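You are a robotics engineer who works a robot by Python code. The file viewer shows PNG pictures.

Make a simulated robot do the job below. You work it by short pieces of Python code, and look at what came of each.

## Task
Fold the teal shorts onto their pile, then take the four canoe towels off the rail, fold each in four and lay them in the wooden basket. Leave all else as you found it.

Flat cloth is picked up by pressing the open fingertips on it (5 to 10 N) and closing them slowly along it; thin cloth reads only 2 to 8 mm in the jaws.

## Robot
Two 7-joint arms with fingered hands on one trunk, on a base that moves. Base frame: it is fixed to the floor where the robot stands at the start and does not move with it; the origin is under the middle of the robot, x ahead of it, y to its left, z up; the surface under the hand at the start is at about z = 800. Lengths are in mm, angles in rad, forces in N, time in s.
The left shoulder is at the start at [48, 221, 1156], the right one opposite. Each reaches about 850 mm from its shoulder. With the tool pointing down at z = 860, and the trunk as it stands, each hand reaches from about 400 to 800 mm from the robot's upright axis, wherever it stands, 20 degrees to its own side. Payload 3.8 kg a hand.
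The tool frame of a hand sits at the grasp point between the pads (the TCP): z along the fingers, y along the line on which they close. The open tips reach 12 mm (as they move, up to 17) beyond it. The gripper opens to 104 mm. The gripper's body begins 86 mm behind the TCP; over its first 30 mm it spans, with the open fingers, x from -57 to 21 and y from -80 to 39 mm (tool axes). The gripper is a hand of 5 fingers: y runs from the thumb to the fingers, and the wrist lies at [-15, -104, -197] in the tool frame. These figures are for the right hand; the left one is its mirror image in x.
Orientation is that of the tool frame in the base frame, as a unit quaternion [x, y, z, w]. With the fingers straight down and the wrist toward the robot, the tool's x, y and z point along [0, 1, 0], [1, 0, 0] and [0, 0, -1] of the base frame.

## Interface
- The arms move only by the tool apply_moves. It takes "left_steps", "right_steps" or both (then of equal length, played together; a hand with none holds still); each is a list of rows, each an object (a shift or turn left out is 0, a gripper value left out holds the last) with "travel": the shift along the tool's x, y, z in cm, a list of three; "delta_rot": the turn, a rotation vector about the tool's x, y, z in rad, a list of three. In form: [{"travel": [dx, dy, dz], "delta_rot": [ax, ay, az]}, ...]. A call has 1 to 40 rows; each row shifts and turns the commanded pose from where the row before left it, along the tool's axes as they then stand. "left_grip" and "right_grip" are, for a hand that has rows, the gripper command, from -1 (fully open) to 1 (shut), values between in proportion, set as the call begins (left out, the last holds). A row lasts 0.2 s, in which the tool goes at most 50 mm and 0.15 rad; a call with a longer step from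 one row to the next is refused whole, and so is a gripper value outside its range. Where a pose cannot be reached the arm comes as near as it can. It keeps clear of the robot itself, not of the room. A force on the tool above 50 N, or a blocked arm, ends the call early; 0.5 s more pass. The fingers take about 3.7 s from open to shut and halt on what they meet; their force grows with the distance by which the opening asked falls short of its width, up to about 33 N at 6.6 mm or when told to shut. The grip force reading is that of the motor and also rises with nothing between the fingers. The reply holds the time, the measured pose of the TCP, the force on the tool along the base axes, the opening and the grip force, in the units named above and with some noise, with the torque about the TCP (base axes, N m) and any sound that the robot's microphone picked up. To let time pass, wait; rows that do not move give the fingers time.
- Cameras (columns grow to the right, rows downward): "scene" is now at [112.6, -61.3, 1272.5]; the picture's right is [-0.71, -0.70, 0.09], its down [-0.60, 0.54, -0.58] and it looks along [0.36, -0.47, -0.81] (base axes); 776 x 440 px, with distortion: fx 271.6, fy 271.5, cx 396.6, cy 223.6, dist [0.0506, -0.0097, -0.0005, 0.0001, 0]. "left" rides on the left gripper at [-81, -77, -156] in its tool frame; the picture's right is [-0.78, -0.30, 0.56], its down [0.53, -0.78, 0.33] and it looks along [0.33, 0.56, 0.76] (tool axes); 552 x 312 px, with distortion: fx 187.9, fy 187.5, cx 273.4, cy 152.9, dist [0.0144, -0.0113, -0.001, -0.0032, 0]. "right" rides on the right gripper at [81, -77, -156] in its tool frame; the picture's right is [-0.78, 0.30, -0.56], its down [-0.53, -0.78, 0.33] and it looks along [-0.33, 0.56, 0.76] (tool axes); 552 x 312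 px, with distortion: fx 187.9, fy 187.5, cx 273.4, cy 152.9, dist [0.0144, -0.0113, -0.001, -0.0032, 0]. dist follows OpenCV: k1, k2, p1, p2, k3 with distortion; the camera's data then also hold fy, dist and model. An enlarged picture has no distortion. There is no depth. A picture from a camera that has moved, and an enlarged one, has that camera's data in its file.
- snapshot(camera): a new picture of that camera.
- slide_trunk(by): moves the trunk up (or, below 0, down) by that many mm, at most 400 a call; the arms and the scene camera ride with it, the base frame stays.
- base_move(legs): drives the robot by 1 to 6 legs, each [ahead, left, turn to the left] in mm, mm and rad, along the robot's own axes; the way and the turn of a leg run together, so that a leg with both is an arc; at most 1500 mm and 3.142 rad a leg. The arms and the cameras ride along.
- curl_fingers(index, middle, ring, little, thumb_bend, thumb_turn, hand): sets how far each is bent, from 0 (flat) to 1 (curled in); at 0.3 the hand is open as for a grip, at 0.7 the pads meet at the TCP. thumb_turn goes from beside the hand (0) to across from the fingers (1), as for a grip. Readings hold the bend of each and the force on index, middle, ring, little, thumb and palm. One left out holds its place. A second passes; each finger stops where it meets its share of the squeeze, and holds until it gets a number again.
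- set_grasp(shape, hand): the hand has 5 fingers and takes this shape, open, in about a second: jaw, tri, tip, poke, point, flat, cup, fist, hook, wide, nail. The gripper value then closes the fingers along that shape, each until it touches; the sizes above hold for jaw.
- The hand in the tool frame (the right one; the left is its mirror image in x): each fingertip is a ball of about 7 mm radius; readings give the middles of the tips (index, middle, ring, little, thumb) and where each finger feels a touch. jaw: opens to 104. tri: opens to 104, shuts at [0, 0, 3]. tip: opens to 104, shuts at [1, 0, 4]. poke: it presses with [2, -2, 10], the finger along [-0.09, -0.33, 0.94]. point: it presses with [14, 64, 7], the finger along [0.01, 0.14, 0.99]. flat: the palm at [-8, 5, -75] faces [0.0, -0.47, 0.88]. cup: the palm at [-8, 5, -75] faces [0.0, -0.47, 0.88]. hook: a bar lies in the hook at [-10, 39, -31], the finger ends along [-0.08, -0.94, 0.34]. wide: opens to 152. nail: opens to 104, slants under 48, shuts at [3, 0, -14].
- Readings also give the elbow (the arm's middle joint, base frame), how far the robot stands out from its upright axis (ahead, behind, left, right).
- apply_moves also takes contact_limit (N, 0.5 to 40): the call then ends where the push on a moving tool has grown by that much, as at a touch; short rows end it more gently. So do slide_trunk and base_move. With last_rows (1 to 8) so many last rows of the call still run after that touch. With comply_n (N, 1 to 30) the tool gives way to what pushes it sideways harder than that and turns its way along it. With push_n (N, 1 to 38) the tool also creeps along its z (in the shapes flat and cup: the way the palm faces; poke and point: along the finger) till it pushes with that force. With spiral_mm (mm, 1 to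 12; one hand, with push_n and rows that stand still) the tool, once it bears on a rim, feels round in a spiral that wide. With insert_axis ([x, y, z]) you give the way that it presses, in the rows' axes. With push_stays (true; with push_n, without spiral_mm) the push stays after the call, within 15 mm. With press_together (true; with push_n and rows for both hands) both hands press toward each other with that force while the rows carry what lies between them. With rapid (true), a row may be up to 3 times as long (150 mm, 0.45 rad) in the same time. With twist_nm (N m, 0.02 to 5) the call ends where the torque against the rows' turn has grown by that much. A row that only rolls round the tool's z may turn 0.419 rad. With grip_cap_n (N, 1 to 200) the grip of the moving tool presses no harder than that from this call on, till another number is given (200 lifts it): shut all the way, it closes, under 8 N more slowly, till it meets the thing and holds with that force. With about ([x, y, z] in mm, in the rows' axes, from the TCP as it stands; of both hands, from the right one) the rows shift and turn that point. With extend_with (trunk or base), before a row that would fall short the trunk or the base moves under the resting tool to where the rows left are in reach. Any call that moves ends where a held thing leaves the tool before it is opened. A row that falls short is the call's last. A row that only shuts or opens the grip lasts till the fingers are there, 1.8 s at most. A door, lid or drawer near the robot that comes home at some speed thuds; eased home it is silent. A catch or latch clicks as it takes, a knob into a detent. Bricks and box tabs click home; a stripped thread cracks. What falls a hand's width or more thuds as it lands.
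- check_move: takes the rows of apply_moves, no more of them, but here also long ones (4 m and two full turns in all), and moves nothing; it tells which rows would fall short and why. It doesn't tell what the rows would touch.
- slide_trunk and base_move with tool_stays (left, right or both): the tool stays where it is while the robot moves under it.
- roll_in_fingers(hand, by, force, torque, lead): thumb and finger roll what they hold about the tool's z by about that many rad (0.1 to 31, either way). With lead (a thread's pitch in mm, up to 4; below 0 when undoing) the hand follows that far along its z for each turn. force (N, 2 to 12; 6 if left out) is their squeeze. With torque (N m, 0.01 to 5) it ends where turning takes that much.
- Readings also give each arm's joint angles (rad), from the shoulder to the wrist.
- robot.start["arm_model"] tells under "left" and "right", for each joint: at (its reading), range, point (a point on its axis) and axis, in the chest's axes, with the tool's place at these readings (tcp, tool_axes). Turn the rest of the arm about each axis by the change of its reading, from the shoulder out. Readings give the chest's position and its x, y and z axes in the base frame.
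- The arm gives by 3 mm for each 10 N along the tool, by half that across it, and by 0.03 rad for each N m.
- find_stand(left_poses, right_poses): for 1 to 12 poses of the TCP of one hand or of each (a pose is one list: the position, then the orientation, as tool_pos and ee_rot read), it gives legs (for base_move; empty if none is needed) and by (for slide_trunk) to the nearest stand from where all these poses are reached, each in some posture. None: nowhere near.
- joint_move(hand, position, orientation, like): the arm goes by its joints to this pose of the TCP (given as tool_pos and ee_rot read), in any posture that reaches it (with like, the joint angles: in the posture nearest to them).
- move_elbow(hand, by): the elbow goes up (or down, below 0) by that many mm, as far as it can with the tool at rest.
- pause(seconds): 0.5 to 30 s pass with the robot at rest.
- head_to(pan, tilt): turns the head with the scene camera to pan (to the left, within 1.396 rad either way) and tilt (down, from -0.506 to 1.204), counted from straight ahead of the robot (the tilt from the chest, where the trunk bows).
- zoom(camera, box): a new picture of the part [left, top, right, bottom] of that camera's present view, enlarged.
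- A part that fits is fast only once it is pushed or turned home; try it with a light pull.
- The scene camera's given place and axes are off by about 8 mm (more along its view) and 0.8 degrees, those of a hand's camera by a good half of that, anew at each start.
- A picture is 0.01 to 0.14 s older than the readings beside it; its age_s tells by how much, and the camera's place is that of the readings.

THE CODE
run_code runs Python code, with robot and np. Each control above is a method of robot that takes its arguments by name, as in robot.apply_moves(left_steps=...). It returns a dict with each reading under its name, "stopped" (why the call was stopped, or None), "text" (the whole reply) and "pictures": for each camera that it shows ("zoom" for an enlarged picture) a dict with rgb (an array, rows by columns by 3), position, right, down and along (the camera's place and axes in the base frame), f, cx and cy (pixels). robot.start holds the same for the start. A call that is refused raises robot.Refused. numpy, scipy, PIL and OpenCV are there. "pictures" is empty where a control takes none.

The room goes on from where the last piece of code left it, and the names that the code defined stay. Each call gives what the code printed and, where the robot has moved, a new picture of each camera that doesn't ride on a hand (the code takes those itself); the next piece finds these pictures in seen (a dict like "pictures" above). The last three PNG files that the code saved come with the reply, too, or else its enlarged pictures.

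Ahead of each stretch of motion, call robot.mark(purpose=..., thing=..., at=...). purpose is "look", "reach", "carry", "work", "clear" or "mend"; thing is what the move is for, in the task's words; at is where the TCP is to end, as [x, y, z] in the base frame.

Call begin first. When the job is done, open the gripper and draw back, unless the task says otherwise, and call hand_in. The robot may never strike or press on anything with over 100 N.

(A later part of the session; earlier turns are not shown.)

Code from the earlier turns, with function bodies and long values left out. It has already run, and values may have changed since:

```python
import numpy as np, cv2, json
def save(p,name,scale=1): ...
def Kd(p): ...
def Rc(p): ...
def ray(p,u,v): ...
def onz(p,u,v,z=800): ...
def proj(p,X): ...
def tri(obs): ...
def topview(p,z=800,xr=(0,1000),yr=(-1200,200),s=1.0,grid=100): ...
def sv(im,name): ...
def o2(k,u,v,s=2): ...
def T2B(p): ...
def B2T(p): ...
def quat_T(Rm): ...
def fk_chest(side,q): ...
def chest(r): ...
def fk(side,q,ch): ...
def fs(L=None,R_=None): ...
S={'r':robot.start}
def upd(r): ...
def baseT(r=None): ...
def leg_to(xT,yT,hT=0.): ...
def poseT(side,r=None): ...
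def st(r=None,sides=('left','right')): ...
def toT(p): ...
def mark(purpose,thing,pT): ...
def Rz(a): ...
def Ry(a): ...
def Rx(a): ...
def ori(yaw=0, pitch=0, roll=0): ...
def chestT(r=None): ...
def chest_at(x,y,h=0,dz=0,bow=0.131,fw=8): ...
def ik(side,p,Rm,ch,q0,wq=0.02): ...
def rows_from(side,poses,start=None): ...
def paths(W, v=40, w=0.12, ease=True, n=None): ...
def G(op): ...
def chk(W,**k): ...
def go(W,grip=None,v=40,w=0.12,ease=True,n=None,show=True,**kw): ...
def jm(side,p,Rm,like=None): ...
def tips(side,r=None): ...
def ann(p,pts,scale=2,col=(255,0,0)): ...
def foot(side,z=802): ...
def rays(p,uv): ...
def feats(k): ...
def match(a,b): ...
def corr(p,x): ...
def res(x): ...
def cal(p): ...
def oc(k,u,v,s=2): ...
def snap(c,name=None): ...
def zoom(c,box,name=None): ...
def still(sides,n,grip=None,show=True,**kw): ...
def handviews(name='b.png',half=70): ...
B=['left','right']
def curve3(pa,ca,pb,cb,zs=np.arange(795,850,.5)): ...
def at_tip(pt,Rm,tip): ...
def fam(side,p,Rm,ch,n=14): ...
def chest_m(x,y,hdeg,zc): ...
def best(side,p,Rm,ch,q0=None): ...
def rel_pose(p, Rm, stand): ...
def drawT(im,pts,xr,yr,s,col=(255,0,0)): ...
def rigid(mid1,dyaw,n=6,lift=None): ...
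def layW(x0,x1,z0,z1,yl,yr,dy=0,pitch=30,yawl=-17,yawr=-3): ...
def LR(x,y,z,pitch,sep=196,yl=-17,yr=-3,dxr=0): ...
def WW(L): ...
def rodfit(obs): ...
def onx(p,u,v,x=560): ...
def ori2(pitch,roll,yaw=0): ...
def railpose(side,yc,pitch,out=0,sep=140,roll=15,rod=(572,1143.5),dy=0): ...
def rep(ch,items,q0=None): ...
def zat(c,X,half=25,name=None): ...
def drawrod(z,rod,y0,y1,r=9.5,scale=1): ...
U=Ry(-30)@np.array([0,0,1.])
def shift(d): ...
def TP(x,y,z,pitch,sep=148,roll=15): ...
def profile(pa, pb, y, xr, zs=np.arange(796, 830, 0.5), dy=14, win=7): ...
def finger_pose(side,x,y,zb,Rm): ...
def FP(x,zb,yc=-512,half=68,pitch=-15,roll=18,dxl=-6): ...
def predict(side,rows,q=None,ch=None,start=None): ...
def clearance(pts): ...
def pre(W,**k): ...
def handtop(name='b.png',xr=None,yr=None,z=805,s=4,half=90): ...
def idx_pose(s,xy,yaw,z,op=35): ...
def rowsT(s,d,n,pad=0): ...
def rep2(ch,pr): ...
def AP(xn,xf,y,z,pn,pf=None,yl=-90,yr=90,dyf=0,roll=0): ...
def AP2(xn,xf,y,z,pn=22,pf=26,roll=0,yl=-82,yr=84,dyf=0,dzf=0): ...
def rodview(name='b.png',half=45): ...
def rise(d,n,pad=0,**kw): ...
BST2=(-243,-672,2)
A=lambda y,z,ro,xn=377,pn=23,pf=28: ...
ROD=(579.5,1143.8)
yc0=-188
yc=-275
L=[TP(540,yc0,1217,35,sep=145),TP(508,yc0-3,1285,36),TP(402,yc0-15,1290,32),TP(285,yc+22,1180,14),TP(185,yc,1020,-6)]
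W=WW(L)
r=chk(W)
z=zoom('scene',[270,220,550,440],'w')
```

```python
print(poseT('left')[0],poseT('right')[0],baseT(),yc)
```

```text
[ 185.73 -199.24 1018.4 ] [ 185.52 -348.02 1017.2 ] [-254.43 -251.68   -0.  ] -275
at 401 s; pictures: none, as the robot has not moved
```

```python
st()
p=snap('scene'); sv(cv2.resize(p['rgb'],None,fx=1.6,fy=1.6,interpolation=cv2.INTER_CUBIC),'a.png')
L=[TP(180,yc,980,-12),TP(228,yc,965,-12),TP(292,yc,902,-10),TP(348,yc,828,-5)]
print(chk(WW(L)))
```

```text
t 400.1 stopped: None | base [-254.428, -251.684, -0.003] chest [-245.81 -252.95 1153.2 ] bow 0.140 travel [-226.0, 231.0] out [500.0, 390.0, 490.0, 510.0]
  left [ 185.73 -199.24 1018.4 ] y [0.99, -0.0, -0.1] z [-0.1, -0.26, -0.96] F [ 0.14 -0.17  0.  ] open 2.7 gf 22.4 ff [0.0, 0.0, 0.0, 0.0, 0.0, 0.0]
     q [1.569, 0.857, -1.206, 2.224, 1.164, -1.491, 1.419] elbow [   7.47  169.08 1128.2 ]
  right [ 185.52 -348.02 1017.2 ] y [1.0, 0.0, -0.1] z [-0.1, 0.26, -0.96] F [ 0.26 -0.25 -0.5 ] open 0.0 gf 21.5 ff [0.1, 0.0, 0.1, 0.1, 0.0, 0.1]
     q [1.311, 0.922, -0.93, 2.258, 1.133, -1.552, 1.271] elbow [ -22.27 -693.43 1088.  ]
   left joints allow a turn about the tool's z of : [4.014, -2.443]
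   right joints allow a turn about the tool's z of : [2.443, -3.84]
   stops so far : 1
8 rows: every row is in reach
left fingertips at the last pose, as now bent (base frame): [[614.0, -297.0, 825.0], [616.0, -282.0, 821.0], [619.0, -265.0, 822.0], [620.0, -248.0, 828.0], [598.0, -288.0, 827.0]]
right fingertips at the last pose, as now bent (base frame): [[577.0, -427.0, 826.0], [573.0, -445.0, 820.0], [568.0, -460.0, 823.0], [568.0, -477.0, 829.0], [560.0, -431.0, 825.0]]
{'stopped': None, 'text': 'every row is in reach\nleft fingertips at the last pose, as now bent (base frame): [[614.0, -297.0, 825.0], [616.0, -282.0, 821.0], [619.0, -265.0, 822.0], [620.0, -248.0, 828.0], [598.0, -288.0, 827.0]]\nright fingertips at the last pose, as now bent (base frame): [[577.0, -427.0, 826.0], [573.0, -445.0, 820.0], [568.0, -460.0, 823.0], [568.0, -477.0, 829.0], [560.0, -431.0, 825.0]]', 'every row is in reach': '', 'left fingertips at the last pose, as now bent (base frame)': [[614.0, -297.0, 825.0], [616.0, -282.0, 821.0], [619.0, -265.0, 822.0], [620.0, -248.0, 828.0], [598.0, -288.0, 827.0]], 'right fingertips at the last pose, as now bent (base frame)': [[577.0, -427.0, 826.0], [573.0, -445.0, 820.0], [568.0, -460.0, 823.0], [568.0, -477.0, 829.0], [560.0, -431.0, 825.0]], 'pictures': {}}
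at 403 s; pictures: scene, a.png
```

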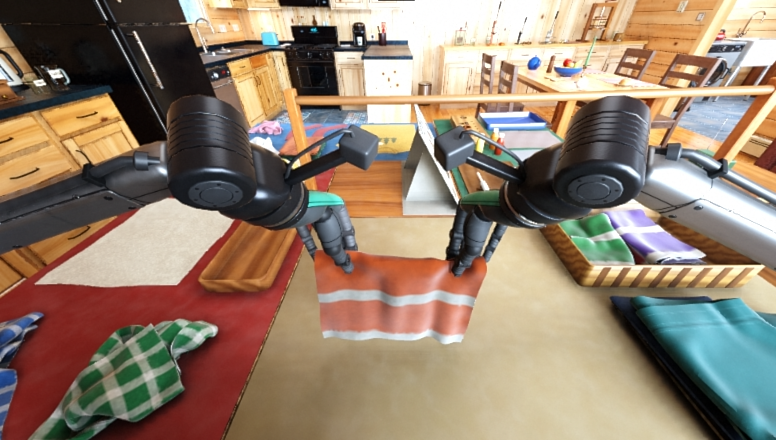

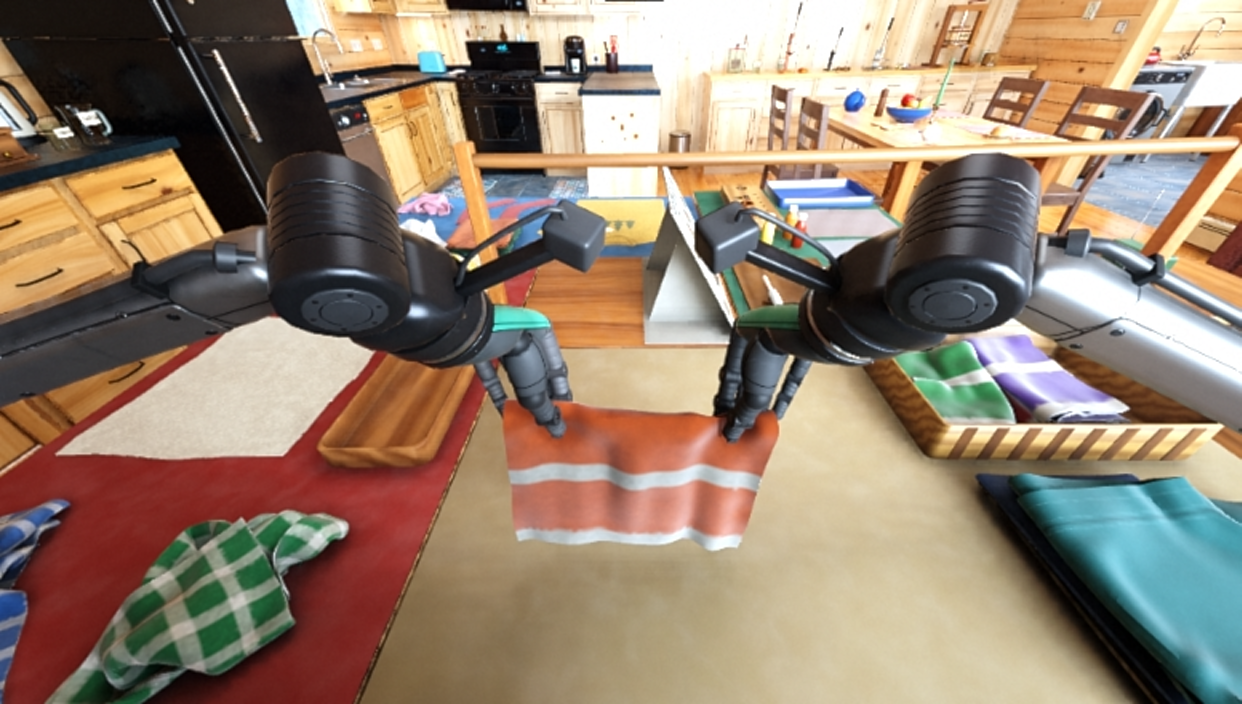

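```python
L=[TP(180,yc,976,-12),TP(228,yc,960,-12),TP(290,yc,899,-10),TP(344,yc,828,-5)]
mark('work','orange canoe towel',[344,yc+74,828])
go(WW(L),v=22)
p=zoom('scene',[250,150,550,400],'z'); sv(p['rgb'],'a.png')
sv(topview(p,z=808,xr=(100,450),yr=(-470,-80),s=2,grid=50),'b.png')
```

```text
t 406.0 stopped: None | base [-254.428, -251.684, -0.003] chest [-245.69 -253.02 1152.7 ] bow 0.141 travel [-226.0, 231.0] out [650.0, 390.0, 430.0, 450.0]
  left [ 343.82 -201.48  827.8 ] y [1.0, -0.0, -0.09] z [-0.09, -0.26, -0.96] F [-0.08 -0.53  0.5 ] open 2.7 gf 22.0 ff [0.1, 0.0, 0.0, 0.0, 0.0, 0.0]
     q [1.321, 0.597, -1.396, 1.527, 0.897, -1.004, 1.124] elbow [  35.6   106.96 1054.  ]
  right [ 343.7  -349.32  828.6 ] y [1.0, -0.0, -0.1] z [-0.09, 0.25, -0.96] F [ 0.34 -0.13 -0.2 ] open 0.0 gf 21.8 ff [0.0, 0.0, 0.1, 0.0, 0.0, 0.0]
     q [1.131, 0.642, -1.129, 1.553, 0.848, -1.084, 0.948] elbow [   7.8  -628.95 1021.1 ]
   left joints allow a turn about the tool's z of : [1.745, -1.745]
   right joints allow a turn about the tool's z of : [1.745, -1.745]
   stops so far : 1
at 406 s; pictures: scene, a.png, b.png
```

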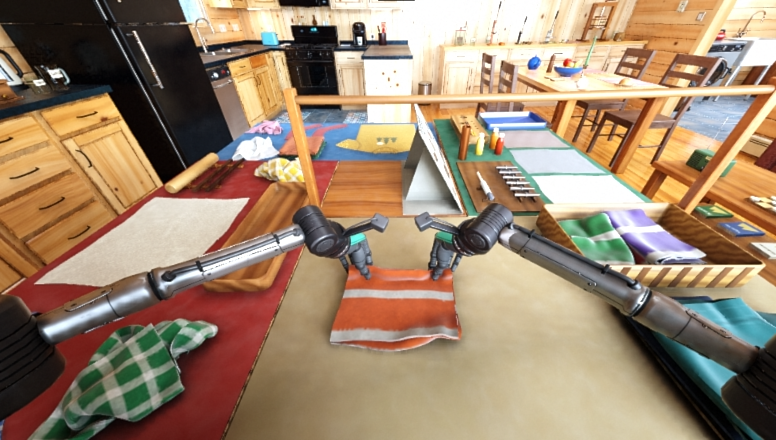

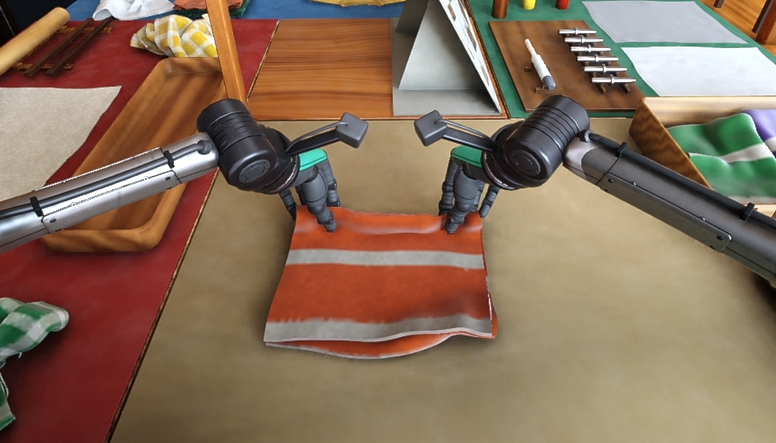

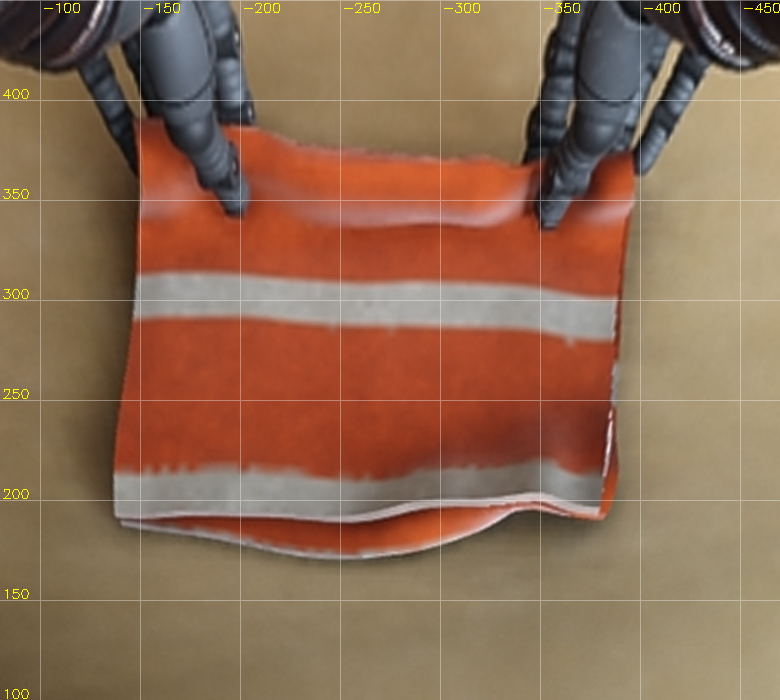

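```python
p=zoom('scene',[320,290,480,380],'z'); sv(p['rgb'],'a.png')
ims=[]
for s in ('left','right'):
    p=snap(s); ims.append(cv2.resize(p['rgb'],None,fx=1.6,fy=1.6,interpolation=cv2.INTER_CUBIC))
sv(np.vstack(ims),'b.png')
```

```text
at 406 s; pictures: a.png, b.png
```

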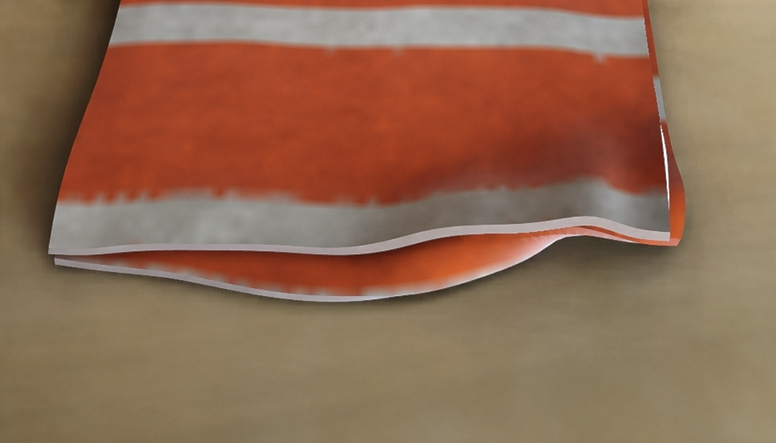

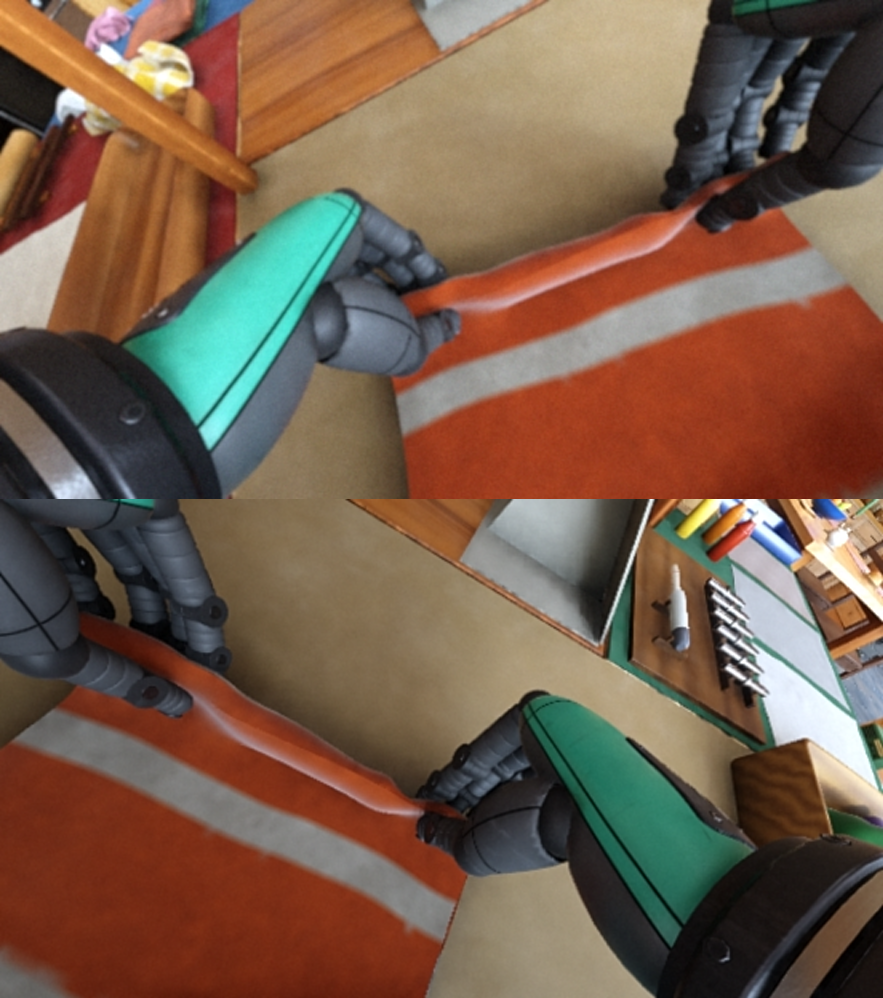

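```python
L=[TP(368,yc,834,-3),TP(396,yc,828,0)]
c=chk(WW(L))
if 'every row is in reach' in c['text']:
    mark('work','orange canoe towel',[396,yc+74,828])
    go(WW(L),v=14)
p=zoom('scene',[320,260,480,360],'z'); sv(p['rgb'],'a.png')
p=zoom('scene',[250,150,550,400],'z')
sv(topview(p,z=808,xr=(150,500),yr=(-470,-80),s=2,grid=50),'b.png')
```

```text
3 rows: every row is in reach
left fingertips at the last pose, as now bent (base frame): [[662.0, -308.0, 826.0], [664.0, -292.0, 822.0], [667.0, -275.0, 823.0], [667.0, -258.0, 829.0], [646.0, -299.0, 826.0]]
right fingertips at the last pose, as now bent (base frame): [[625.0, -437.0, 826.0], [621.0, -456.0, 819.0], [616.0, -471.0, 823.0], [615.0, -488.0, 829.0], [609.0, -441.0, 823.0]]
t 407.6 stopped: None | base [-254.428, -251.684, -0.003] chest [-245.71 -252.93 1153.1 ] bow 0.141 travel [-226.0, 231.0] out [700.0, 390.0, 410.0, 430.0]
  left [ 395.88 -200.97  828.6 ] y [1.0, 0.0, 0.0] z [0.0, -0.26, -0.97] F [-0.22  0.05  0.1 ] open 0.4 gf 21.9 ff [0.0, 0.0, 0.0, 0.2, 0.0, 0.0]
     q [1.342, 0.508, -1.407, 1.335, 0.864, -0.888, 1.066] elbow [  48.16   83.2  1055.  ]
  right [ 396.53 -349.04  828.  ] y [1.0, -0.0, 0.01] z [0.01, 0.26, -0.97] F [ 0.34 -0.13 -0.3 ] open 0.0 gf 22.6 ff [0.0, 0.0, 0.0, 0.0, 0.0, 0.0]
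     q [1.169, 0.555, -1.145, 1.365, 0.81, -0.946, 0.885] elbow [  23.07 -606.47 1023.  ]
   left joints allow a turn about the tool's z of : [1.396, -1.396]
   right joints allow a turn about the tool's z of : [1.571, -1.396]
   stops so far : 1
at 408 s; pictures: scene, a.png, b.png
```

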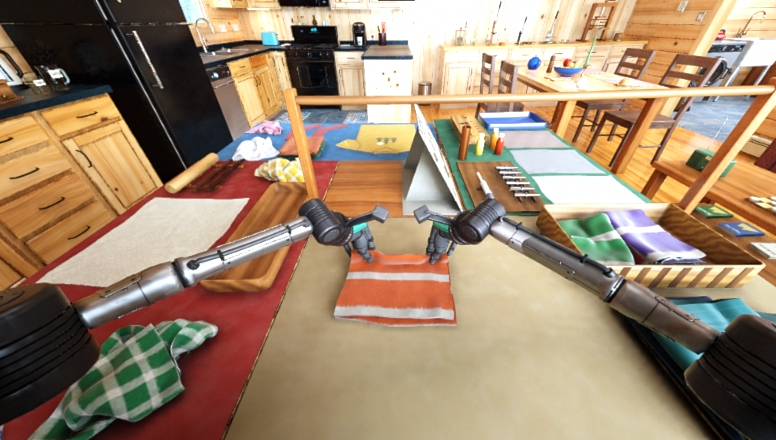

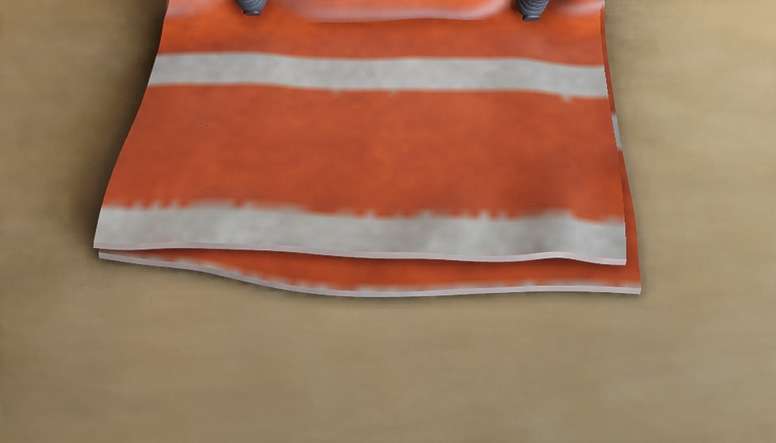

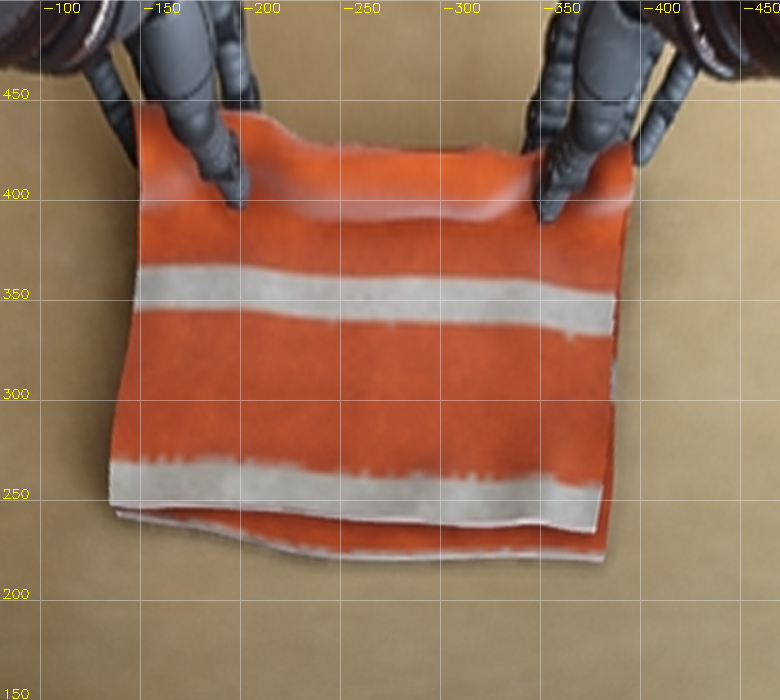

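```python
RN=ori(-87,5)@Rx(-1); RF=ori(87,6)@Rx(-1)
La=TP(410,yc,834,0); Lb=TP(408,yc,872,0)
W={'left':[La[0],Lb[0],([312,yc+100,874],ori(-60,3,-5)),([276,-255,850],RN),([276,-255,825],RN)],
   'right':[La[1],Lb[1],([398,yc-70,874],ori(62,3,5)),([398,-264,850],RF),([398,-264,825],RF)]}
c=chk(W)
```

```text
17 rows: every row is in reach
left fingertips at the last pose, as now bent (base frame): [[516.0, -333.0, 820.0], [536.0, -335.0, 822.0], [550.0, -337.0, 829.0], [565.0, -335.0, 840.0], [526.0, -317.0, 821.0]]
right fingertips at the last pose, as now bent (base frame): [[637.0, -357.0, 821.0], [656.0, -364.0, 822.0], [668.0, -368.0, 830.0], [682.0, -370.0, 843.0], [640.0, -375.0, 821.0]]
at 408 s; pictures: scene
```

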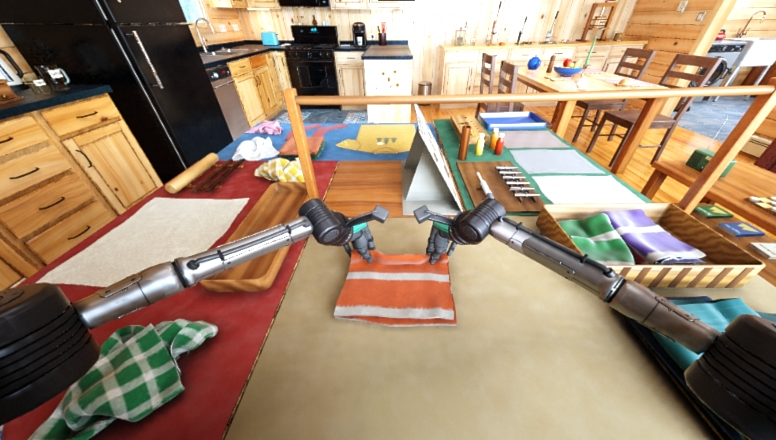

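```python
mark('clear','orange canoe towel',[410,yc+74,834])
go(WW([La]),grip=G(44),n=5,ease=False)
mark('reach','orange canoe towel',[312,yc+100,874])
W={'left':[Lb[0],([312,yc+100,876],ori(-60,3,-5))],'right':[Lb[1],([398,yc-70,876],ori(62,3,5))]}
go(W,grip=G(60),v=36,w=0.14)
p=zoom('scene',[270,200,530,380],'z'); sv(p['rgb'],'a.png')
sv(topview(p,z=808,xr=(150,500),yr=(-470,-80),s=2,grid=50),'b.png')
```

```text
t 409.0 stopped: None | base [-254.428, -251.684, -0.003] chest [-245.59 -253.   1153.1 ] bow 0.141 travel [-226.0, 231.0] out [730.0, 390.0, 400.0, 420.0]
  left [ 410.32 -200.77  833.  ] y [1.0, 0.0, 0.0] z [0.0, -0.26, -0.97] F [-0.07 -0.12  0.5 ] open 44.8 gf 0.1 ff [0.0, 0.0, 0.0, 0.1, 0.0, 0.1]
     q [1.356, 0.473, -1.395, 1.26, 0.897, -0.878, 1.016] elbow [  53.77   73.32 1057.  ]
  right [ 409.79 -349.52  833.9 ] y [1.0, -0.0, -0.0] z [-0.0, 0.26, -0.97] F [ 0.07 -0.29 -0.3 ] open 44.1 gf 0.0 ff [0.0, 0.0, 0.1, 0.0, 0.0, 0.0]
     q [1.197, 0.517, -1.136, 1.288, 0.843, -0.949, 0.836] elbow [  30.17 -596.89 1027.1 ]
   left joints allow a turn about the tool's z of : [1.222, -1.222]
   right joints allow a turn about the tool's z of : [1.396, -1.222]
   stops so far : 1
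t 411.5 stopped: None | base [-254.428, -251.684, -0.003] chest [-245.79 -253.05 1153.  ] bow 0.141 travel [-226.0, 231.0] out [720.0, 390.0, 480.0, 410.0]
  left [ 311.18 -174.42  876.4 ] y [0.5, -0.86, 0.11] z [0.05, -0.09, -0.99] F [-0.22  0.05  0.2 ] open 58.5 gf 0.0 ff [0.0, 0.1, 0.0, 0.0, 0.0, 0.0]
     q [1.358, 0.789, -1.342, 1.6, 1.557, -0.827, -0.342] elbow [  10.15  153.27 1076.3 ]
  right [ 397.27 -344.76  876.2 ] y [0.47, 0.88, 0.11] z [0.06, 0.09, -0.99] F [ 0.26 -0.25 -0.3 ] open 59.7 gf 0.0 ff [0.0, 0.0, 0.0, 0.0, 0.0, 0.0]
     q [1.283, 0.475, -1.044, 1.07, 1.552, -1.04, -0.726] elbow [  45.22 -586.17 1049.  ]
   left joints allow a turn about the tool's z of : [1.745, -3.665]
   right joints allow a turn about the tool's z of : [2.618, -0.524]
   stops so far : 1
at 411 s; pictures: scene, a.png, b.png
```

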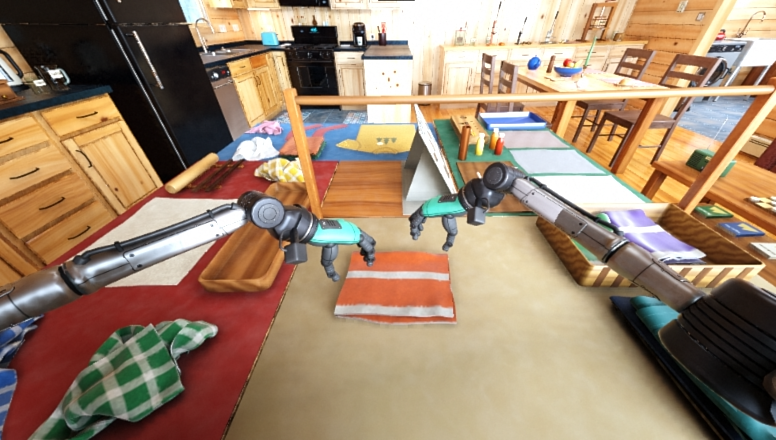

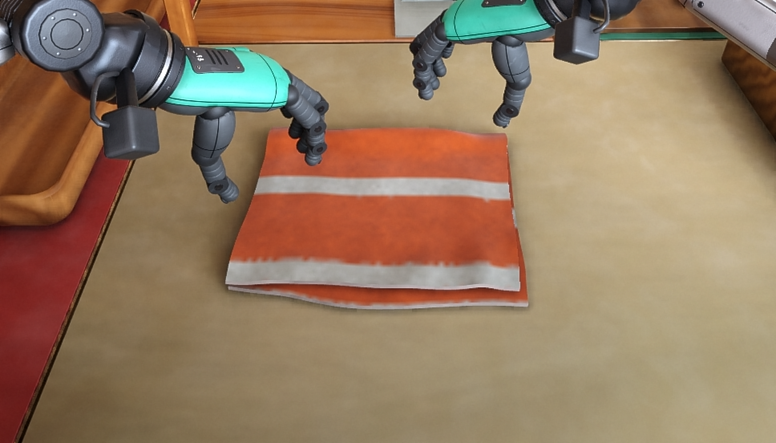

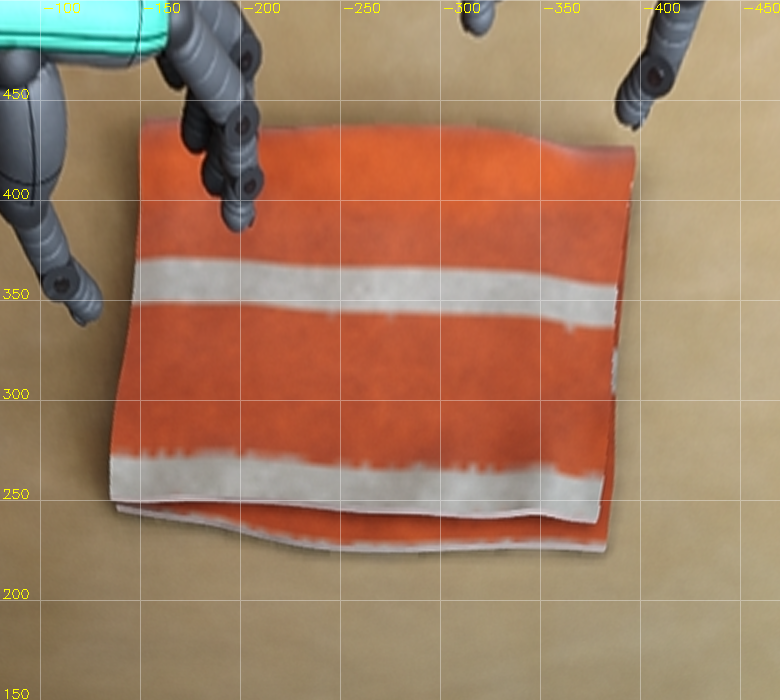

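```python
ims=[]
for s in ('left','right'):
    p=zat(s,[330,-240,808],half=90,name='z'+s); ims.append(cv2.resize(p['rgb'],None,fx=1.6,fy=1.6,interpolation=cv2.INTER_CUBIC))
sv(np.vstack(ims),'a.png')
pl=snap('left'); pr=snap('right')
sv(np.hstack([topview(q,z=808,xr=(180,480),yr=(-430,-100),s=2,grid=50) for q in (pl,pr)]),'b.png')
```

```text
at 411 s; pictures: a.png, b.png
```

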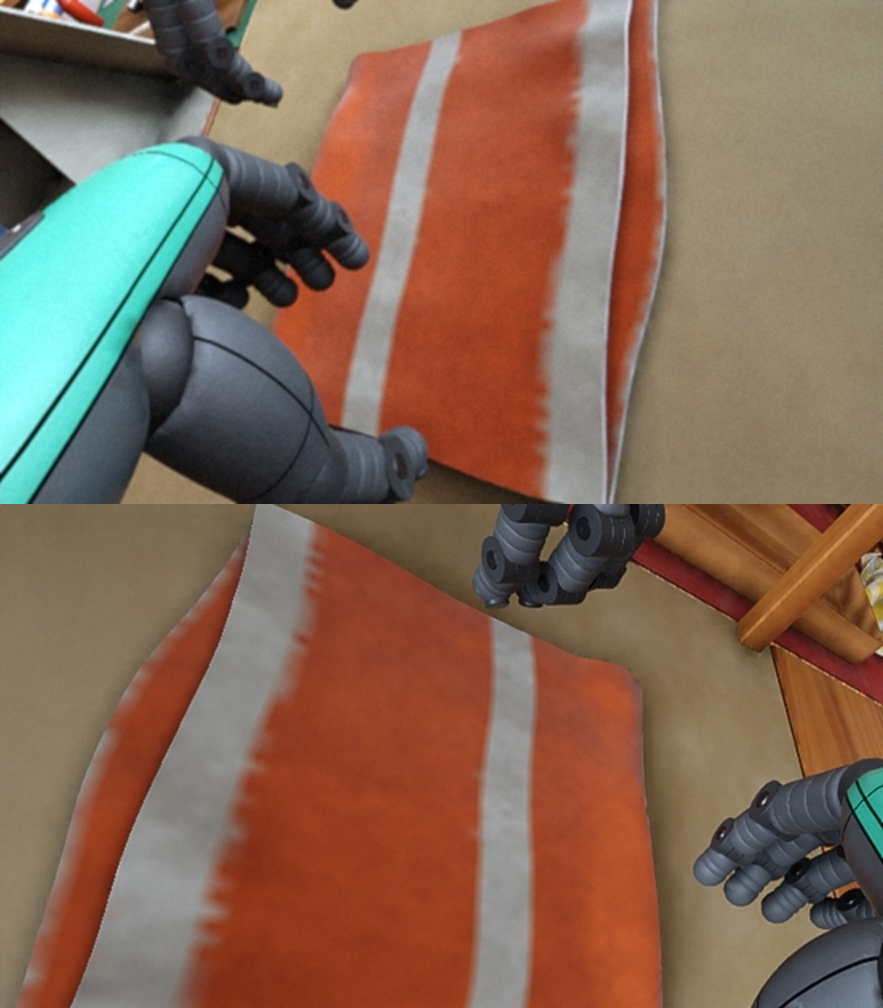

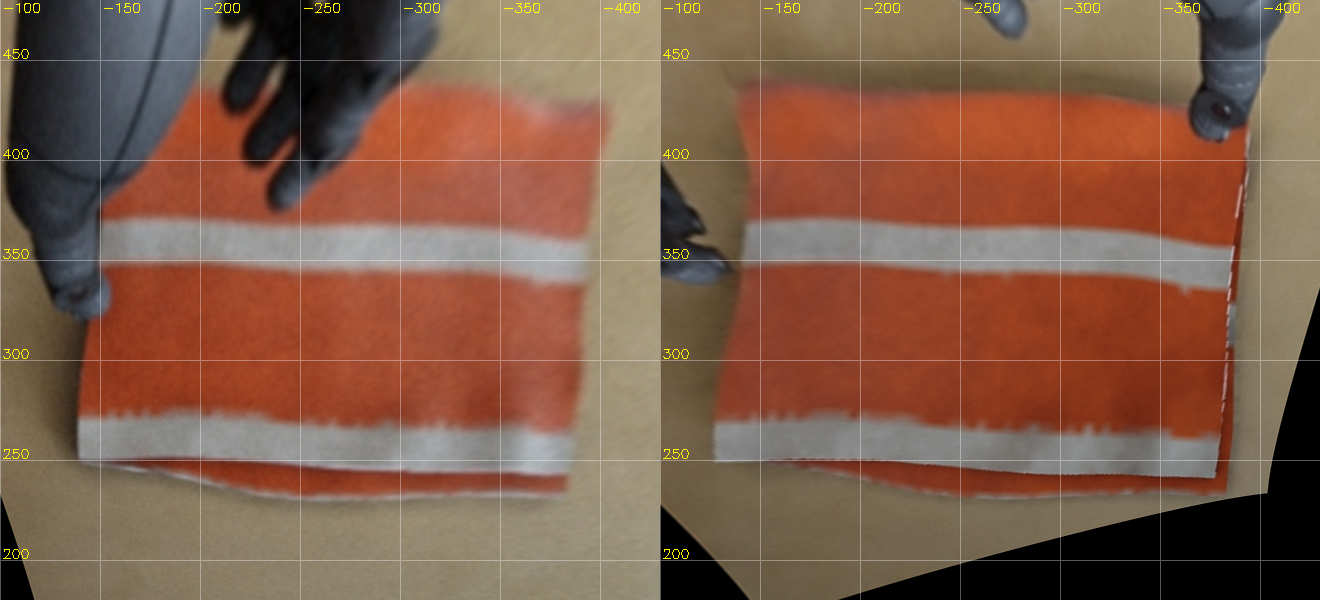

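```python
RN=ori(-89,5)@Rx(-1); RF=ori(86,6)@Rx(-1)
pn=np.array([277,-256,825.]); pf=np.array([399,-267,826.])
W={'left':[(pn+[2,10,30],RN),(pn,RN)],'right':[(pf+[0,-10,30],RF),(pf,RF)]}
c=chk(W)
if 'every row is in reach' in c['text']:
    mark('reach','orange canoe towel',pn)
    go(W,grip=G(60),v=30,w=0.12)
    p=zoom('scene',[270,200,530,380],'z'); sv(p['rgb'],'a.png')
    print(tips('left'),tips('right'))
```

```text
7 rows: every row is in reach
left fingertips at the last pose, as now bent (base frame): [[512.0, -362.0, 821.0], [529.0, -366.0, 823.0], [545.0, -369.0, 828.0], [557.0, -375.0, 841.0], [534.0, -290.0, 821.0]]
right fingertips at the last pose, as now bent (base frame): [[648.0, -328.0, 821.0], [665.0, -333.0, 823.0], [681.0, -337.0, 829.0], [693.0, -339.0, 842.0], [632.0, -402.0, 821.0]]
t 413.5 stopped: None | base [-254.428, -251.684, -0.003] chest [-245.89 -253.07 1153.4 ] bow 0.140 travel [-226.0, 231.0] out [710.0, 390.0, 420.0, 320.0]
  left [ 277.29 -256.74  825.  ] y [0.01, -1.0, 0.02] z [0.09, -0.02, -1.0] F [-0.1  -0.02  0.1 ] open 58.5 gf 0.1 ff [0.0, 0.1, 0.1, 0.0, 0.0, 0.0]
     q [1.326, 0.522, -1.391, 1.424, 1.655, -0.956, -0.841] elbow [  45.28   86.74 1053.1 ]
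  right [ 398.64 -266.99  825.4 ] y [0.07, 1.0, 0.02] z [0.1, 0.01, -0.99] F [-0.17 -0.14 -0.1 ] open 59.7 gf 0.1 ff [0.0, 0.0, 0.1, 0.1, 0.0, 0.0]
     q [1.372, 0.058, -1.052, 0.49, 1.595, -1.169, -1.33] elbow [  73.58 -466.73 1064.  ]
   left joints allow a turn about the tool's z of : [1.396, -3.316]
   right joints allow a turn about the tool's z of : [1.745, 0.0]
   stops so far : 1
[[ 272.51 -293.97  821.63]
 [ 288.53 -293.83  823.25]
 [ 306.15 -293.22  828.22]
 [ 319.1  -296.03  841.17]
 [ 276.98 -218.8   821.08]] [[ 395.55 -229.19  820.6 ]
 [ 412.15 -230.63  822.87]
 [ 428.47 -231.84  829.03]
 [ 441.49 -229.47  842.35]
 [ 396.05 -304.83  821.58]]
at 413 s; pictures: scene, a.png
```

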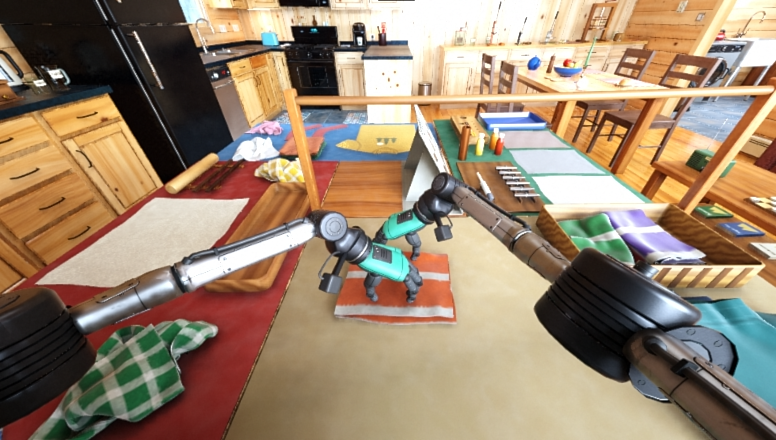

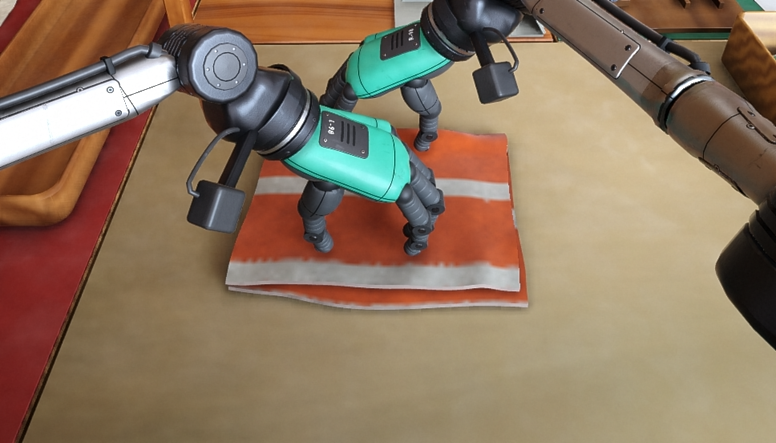

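```python
W={'left':[(pn-[0,0,14],RN)],'right':[(pf-[-2,0,14],RF)]}
c=chk(W)
if 'every row is in reach' in c['text']:
    mark('reach','orange canoe towel',pn-[0,0,10])
    still(B,7,push_n=8,grip_cap_n=20)
    print(tips('left'),tips('right'))
    p=zoom('scene',[270,200,530,380],'z'); sv(p['rgb'],'a.png')
```

```text
2 rows: every row is in reach
left fingertips at the last pose, as now bent (base frame): [[512.0, -361.0, 807.0], [529.0, -365.0, 809.0], [545.0, -368.0, 814.0], [557.0, -373.0, 827.0], [534.0, -289.0, 807.0]]
right fingertips at the last pose, as now bent (base frame): [[651.0, -329.0, 808.0], [667.0, -334.0, 810.0], [683.0, -338.0, 815.0], [695.0, -340.0, 829.0], [634.0, -403.0, 808.0]]
t 415.4 stopped: None | base [-254.428, -251.684, -0.003] chest [-247.99 -252.84 1153.7 ] bow 0.138 travel [-226.0, 231.0] out [710.0, 390.0, 410.0, 320.0]
  left [ 277.79 -257.13  814.4 ] y [0.02, -1.0, 0.02] z [0.09, -0.01, -1.0] F [-1.76  0.51  8.2 ] open 61.6 gf 0.0 ff [0.0, 0.1, 0.1, 0.0, 0.0, 0.0]
     q [1.306, 0.508, -1.391, 1.398, 1.649, -0.944, -0.862] elbow [  45.09   83.61 1047.1 ]
  right [ 400.27 -266.5   813.7 ] y [0.07, 1.0, 0.02] z [0.1, 0.01, -0.99] F [-0.91 -0.52  6.4 ] open 60.0 gf 0.1 ff [0.0, 0.0, 0.1, 0.1, 0.1, 0.1]
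     q [1.389, -0.014, -1.033, 0.335, 1.606, -1.159, -1.422] elbow [  73.95 -446.   1070.1 ]
   left_mean force : [-0.47, 0.4, 4.13]
   right_mean force : [-0.58, -0.35, 3.22]
   left joints allow a turn about the tool's z of : [1.396, -3.142]
   right joints allow a turn about the tool's z of : [1.745, 0.0]
   stops so far : 1
[[ 273.09 -294.37  811.02]
 [ 289.11 -294.2   812.67]
 [ 306.72 -293.55  817.68]
 [ 319.65 -296.35  830.64]
 [ 277.42 -219.2   810.48]] [[ 396.71 -230.19  809.64]
 [ 414.25 -228.78  811.47]
 [ 430.09 -231.36  817.4 ]
 [ 443.09 -228.99  830.74]
 [ 397.69 -304.34  809.87]]
at 415 s; pictures: scene, a.png
```

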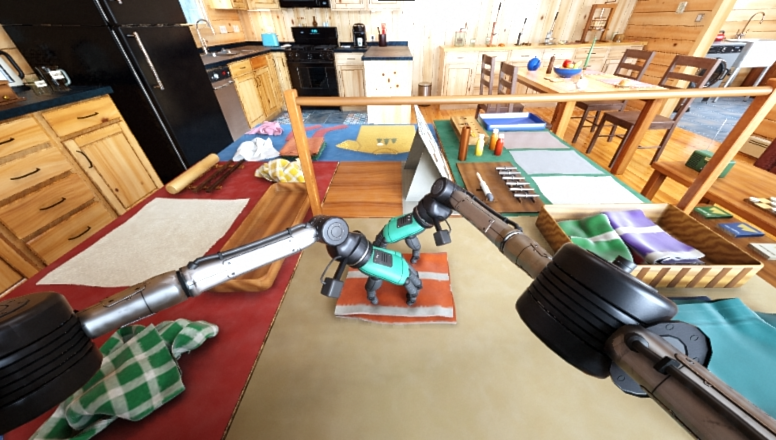

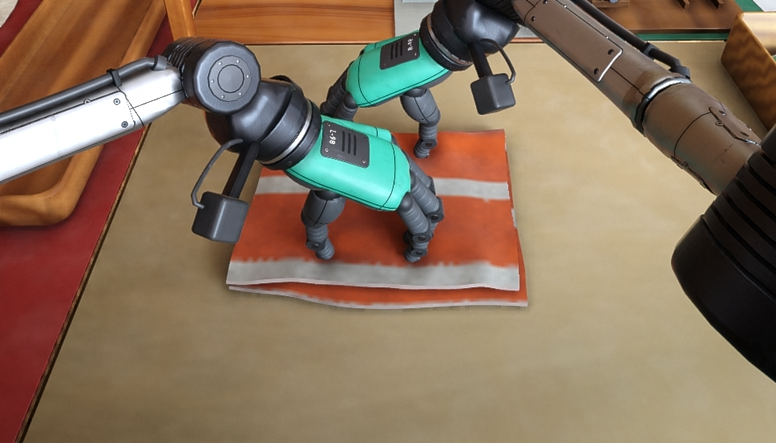

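```python
still(B,13,grip=1.0,push_n=8)
for s in B:
    p_,R_=poseT(s); print(s,np.round((tips(s)-p_)@R_,1))
p=zoom('scene',[270,200,530,380],'z'); sv(p['rgb'],'a.png')
handviews('b.png')
```

```text
t 420.7 stopped: None | base [-254.428, -251.684, -0.003] chest [-247.68 -252.87 1153.6 ] bow 0.139 travel [-226.0, 231.0] out [720.0, 390.0, 410.0, 320.0]
  left [ 278.12 -257.67  815.4 ] y [0.01, -1.0, 0.02] z [0.09, -0.02, -1.0] F [ 1.08 -1.08  8.2 ] open 0.0 gf 20.2 ff [0.0, 0.0, 0.0, 0.0, 0.1, 0.0]
     q [1.306, 0.51, -1.389, 1.401, 1.648, -0.942, -0.862] elbow [  45.09   83.61 1047.1 ]
  right [ 401.09 -265.59  814.8 ] y [0.07, 1.0, 0.02] z [0.11, 0.02, -0.99] F [0.03 0.73 7.8 ] open 0.0 gf 20.5 ff [0.0, 0.0, 0.0, 0.1, 0.0, 0.0]
     q [1.389, -0.012, -1.031, 0.34, 1.604, -1.157, -1.419] elbow [  74.08 -447.   1070.  ]
   left_mean force : [0.53, -1.52, 8.25]
   right_mean force : [-0.67, 0.79, 8.04]
   left joints allow a turn about the tool's z of : [1.222, -3.142]
   right joints allow a turn about the tool's z of : [1.745, 0.0]
   stops so far : 1
left [[ -6.5   1.3   3.9]
 [ 14.6   2.7   5.1]
 [ 27.9   2.2   0.6]
 [ 42.5   2.1 -13.3]
 [  4.1 -18.    2.9]]
right [[  8.1   4.9   5.3]
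 [-11.    4.2   4.8]
 [-27.8   0.9   0.2]
 [-41.8   1.  -11.4]
 [  1.8 -15.4   4.1]]
at 421 s; pictures: scene, a.png, b.png
```

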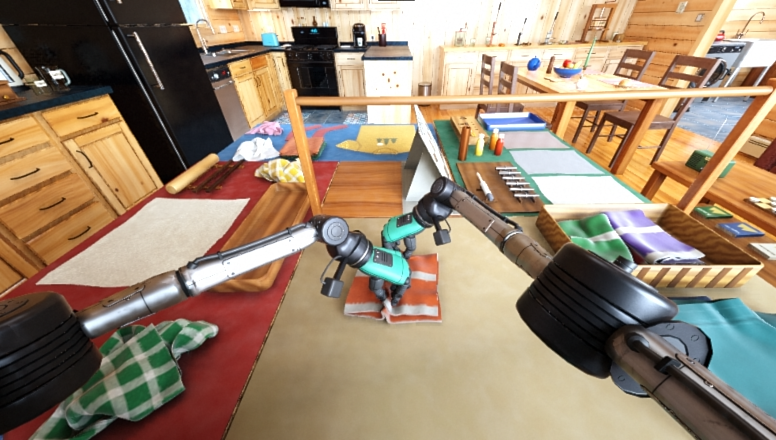

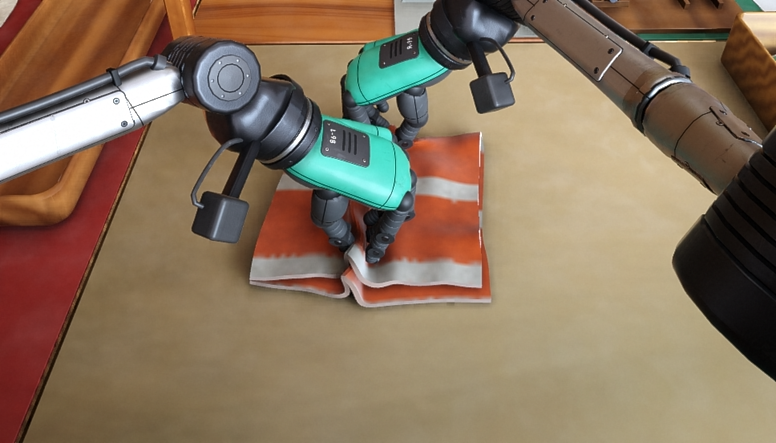

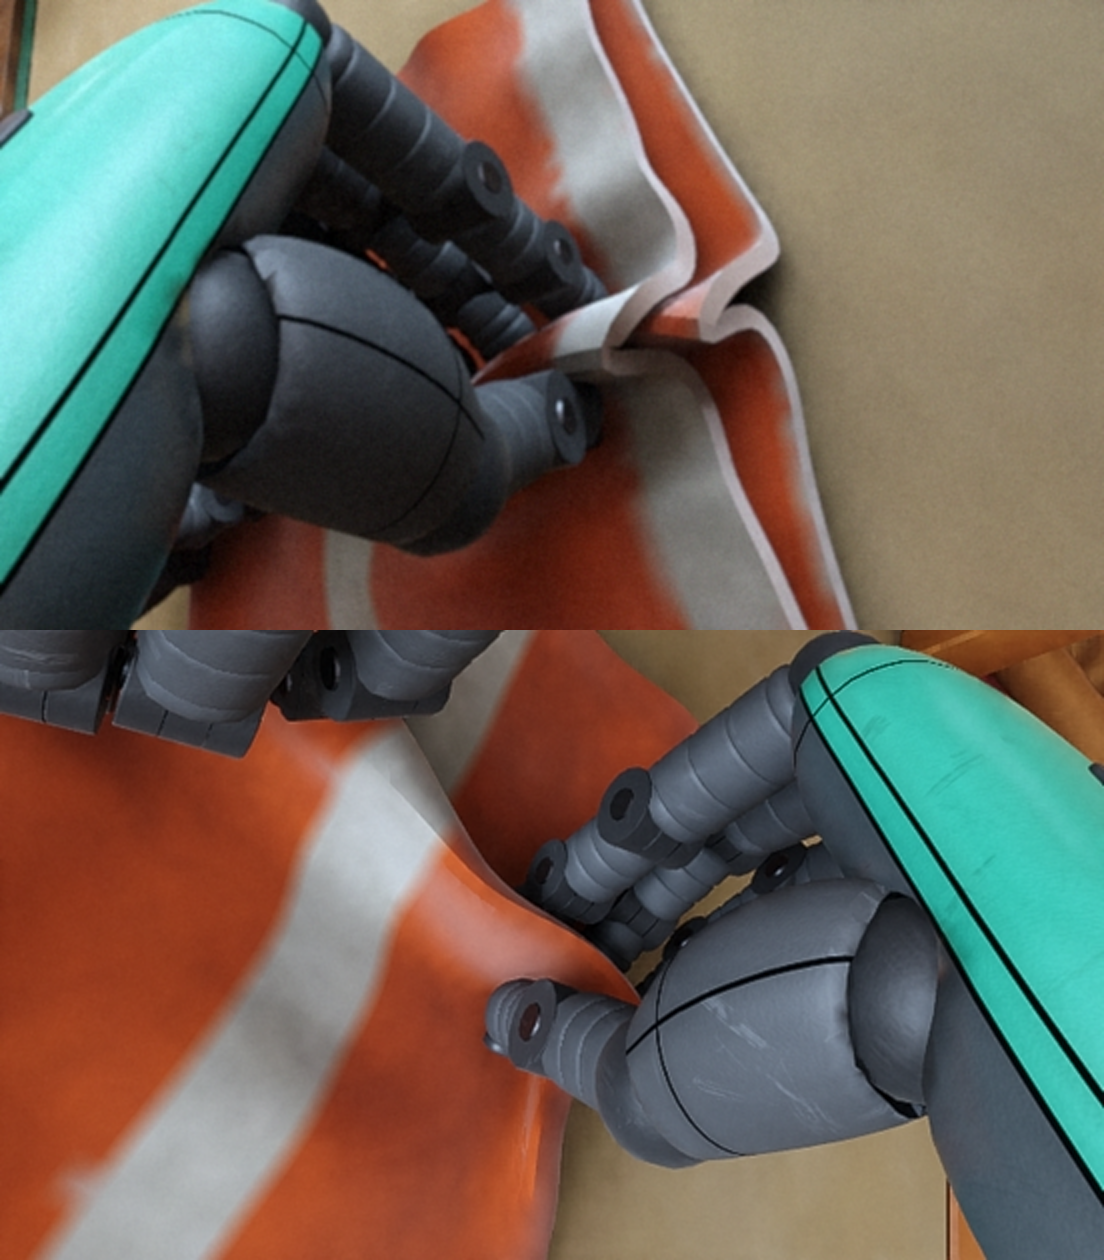

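```python
pl,Rl_=poseT('left'); pr_,Rr_=poseT('right')
a,b=A(-630,995,16)
cl=rel_pose(*a,BST2); cr=rel_pose(*b,BST2)
print(cl[0],cr[0])
W={'left':[(pl+[0,0,45],Rl_),(pl+[6,2,135],Rl_),cl],'right':[(pr_+[0,0,45],Rr_),(pr_+[5,6,135],Rr_),cr]}
c=chk(W)
mark('work','orange canoe towel',pl+[0,0,45])
rise(45,5)
p=zoom('scene',[270,180,530,360],'z'); sv(p['rgb'],'a.png')
```

```text
[ 367.19 -240.66  993.12] [ 489.89 -230.03  997.69]
9 rows: every row is in reach
left fingertips at the last pose, as now bent (base frame): [[614.0, -330.0, 981.0], [633.0, -336.0, 988.0], [644.0, -339.0, 998.0], [651.0, -346.0, 1016.0], [627.0, -315.0, 991.0]]
right fingertips at the last pose, as now bent (base frame): [[738.0, -343.0, 986.0], [753.0, -353.0, 993.0], [762.0, -365.0, 1002.0], [767.0, -372.0, 1019.0], [735.0, -363.0, 982.0]]
t 422.2 stopped: None | base [-254.428, -251.684, -0.003] chest [-246.03 -252.9  1153.3 ] bow 0.140 travel [-226.0, 231.0] out [690.0, 390.0, 430.0, 340.0]
  left [ 256.94 -256.69  849.7 ] y [0.01, -1.0, 0.02] z [0.09, -0.02, -1.0] F [ 0.7  -0.35 -0.2 ] open 0.0 gf 20.1 ff [0.0, 0.1, 0.0, 0.0, 0.0, 0.0]
     q [1.342, 0.579, -1.374, 1.557, 1.621, -0.979, -0.744] elbow [  40.7   101.89 1060.  ]
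  right [ 378.5 -267.4  848.6] y [0.07, 1.0, 0.02] z [0.1, 0.01, -0.99] F [-0.65  0.15 -0.6 ] open 0.0 gf 20.1 ff [0.0, 0.0, 0.1, 0.1, 0.0, 0.0]
     q [1.318, 0.211, -1.056, 0.833, 1.543, -1.183, -1.131] elbow [  66.69 -512.21 1049.8 ]
   left joints allow a turn about the tool's z of : [1.745, -3.491]
   right joints allow a turn about the tool's z of : [1.745, -0.175]
   stops so far : 1
at 422 s; pictures: scene, a.png
```

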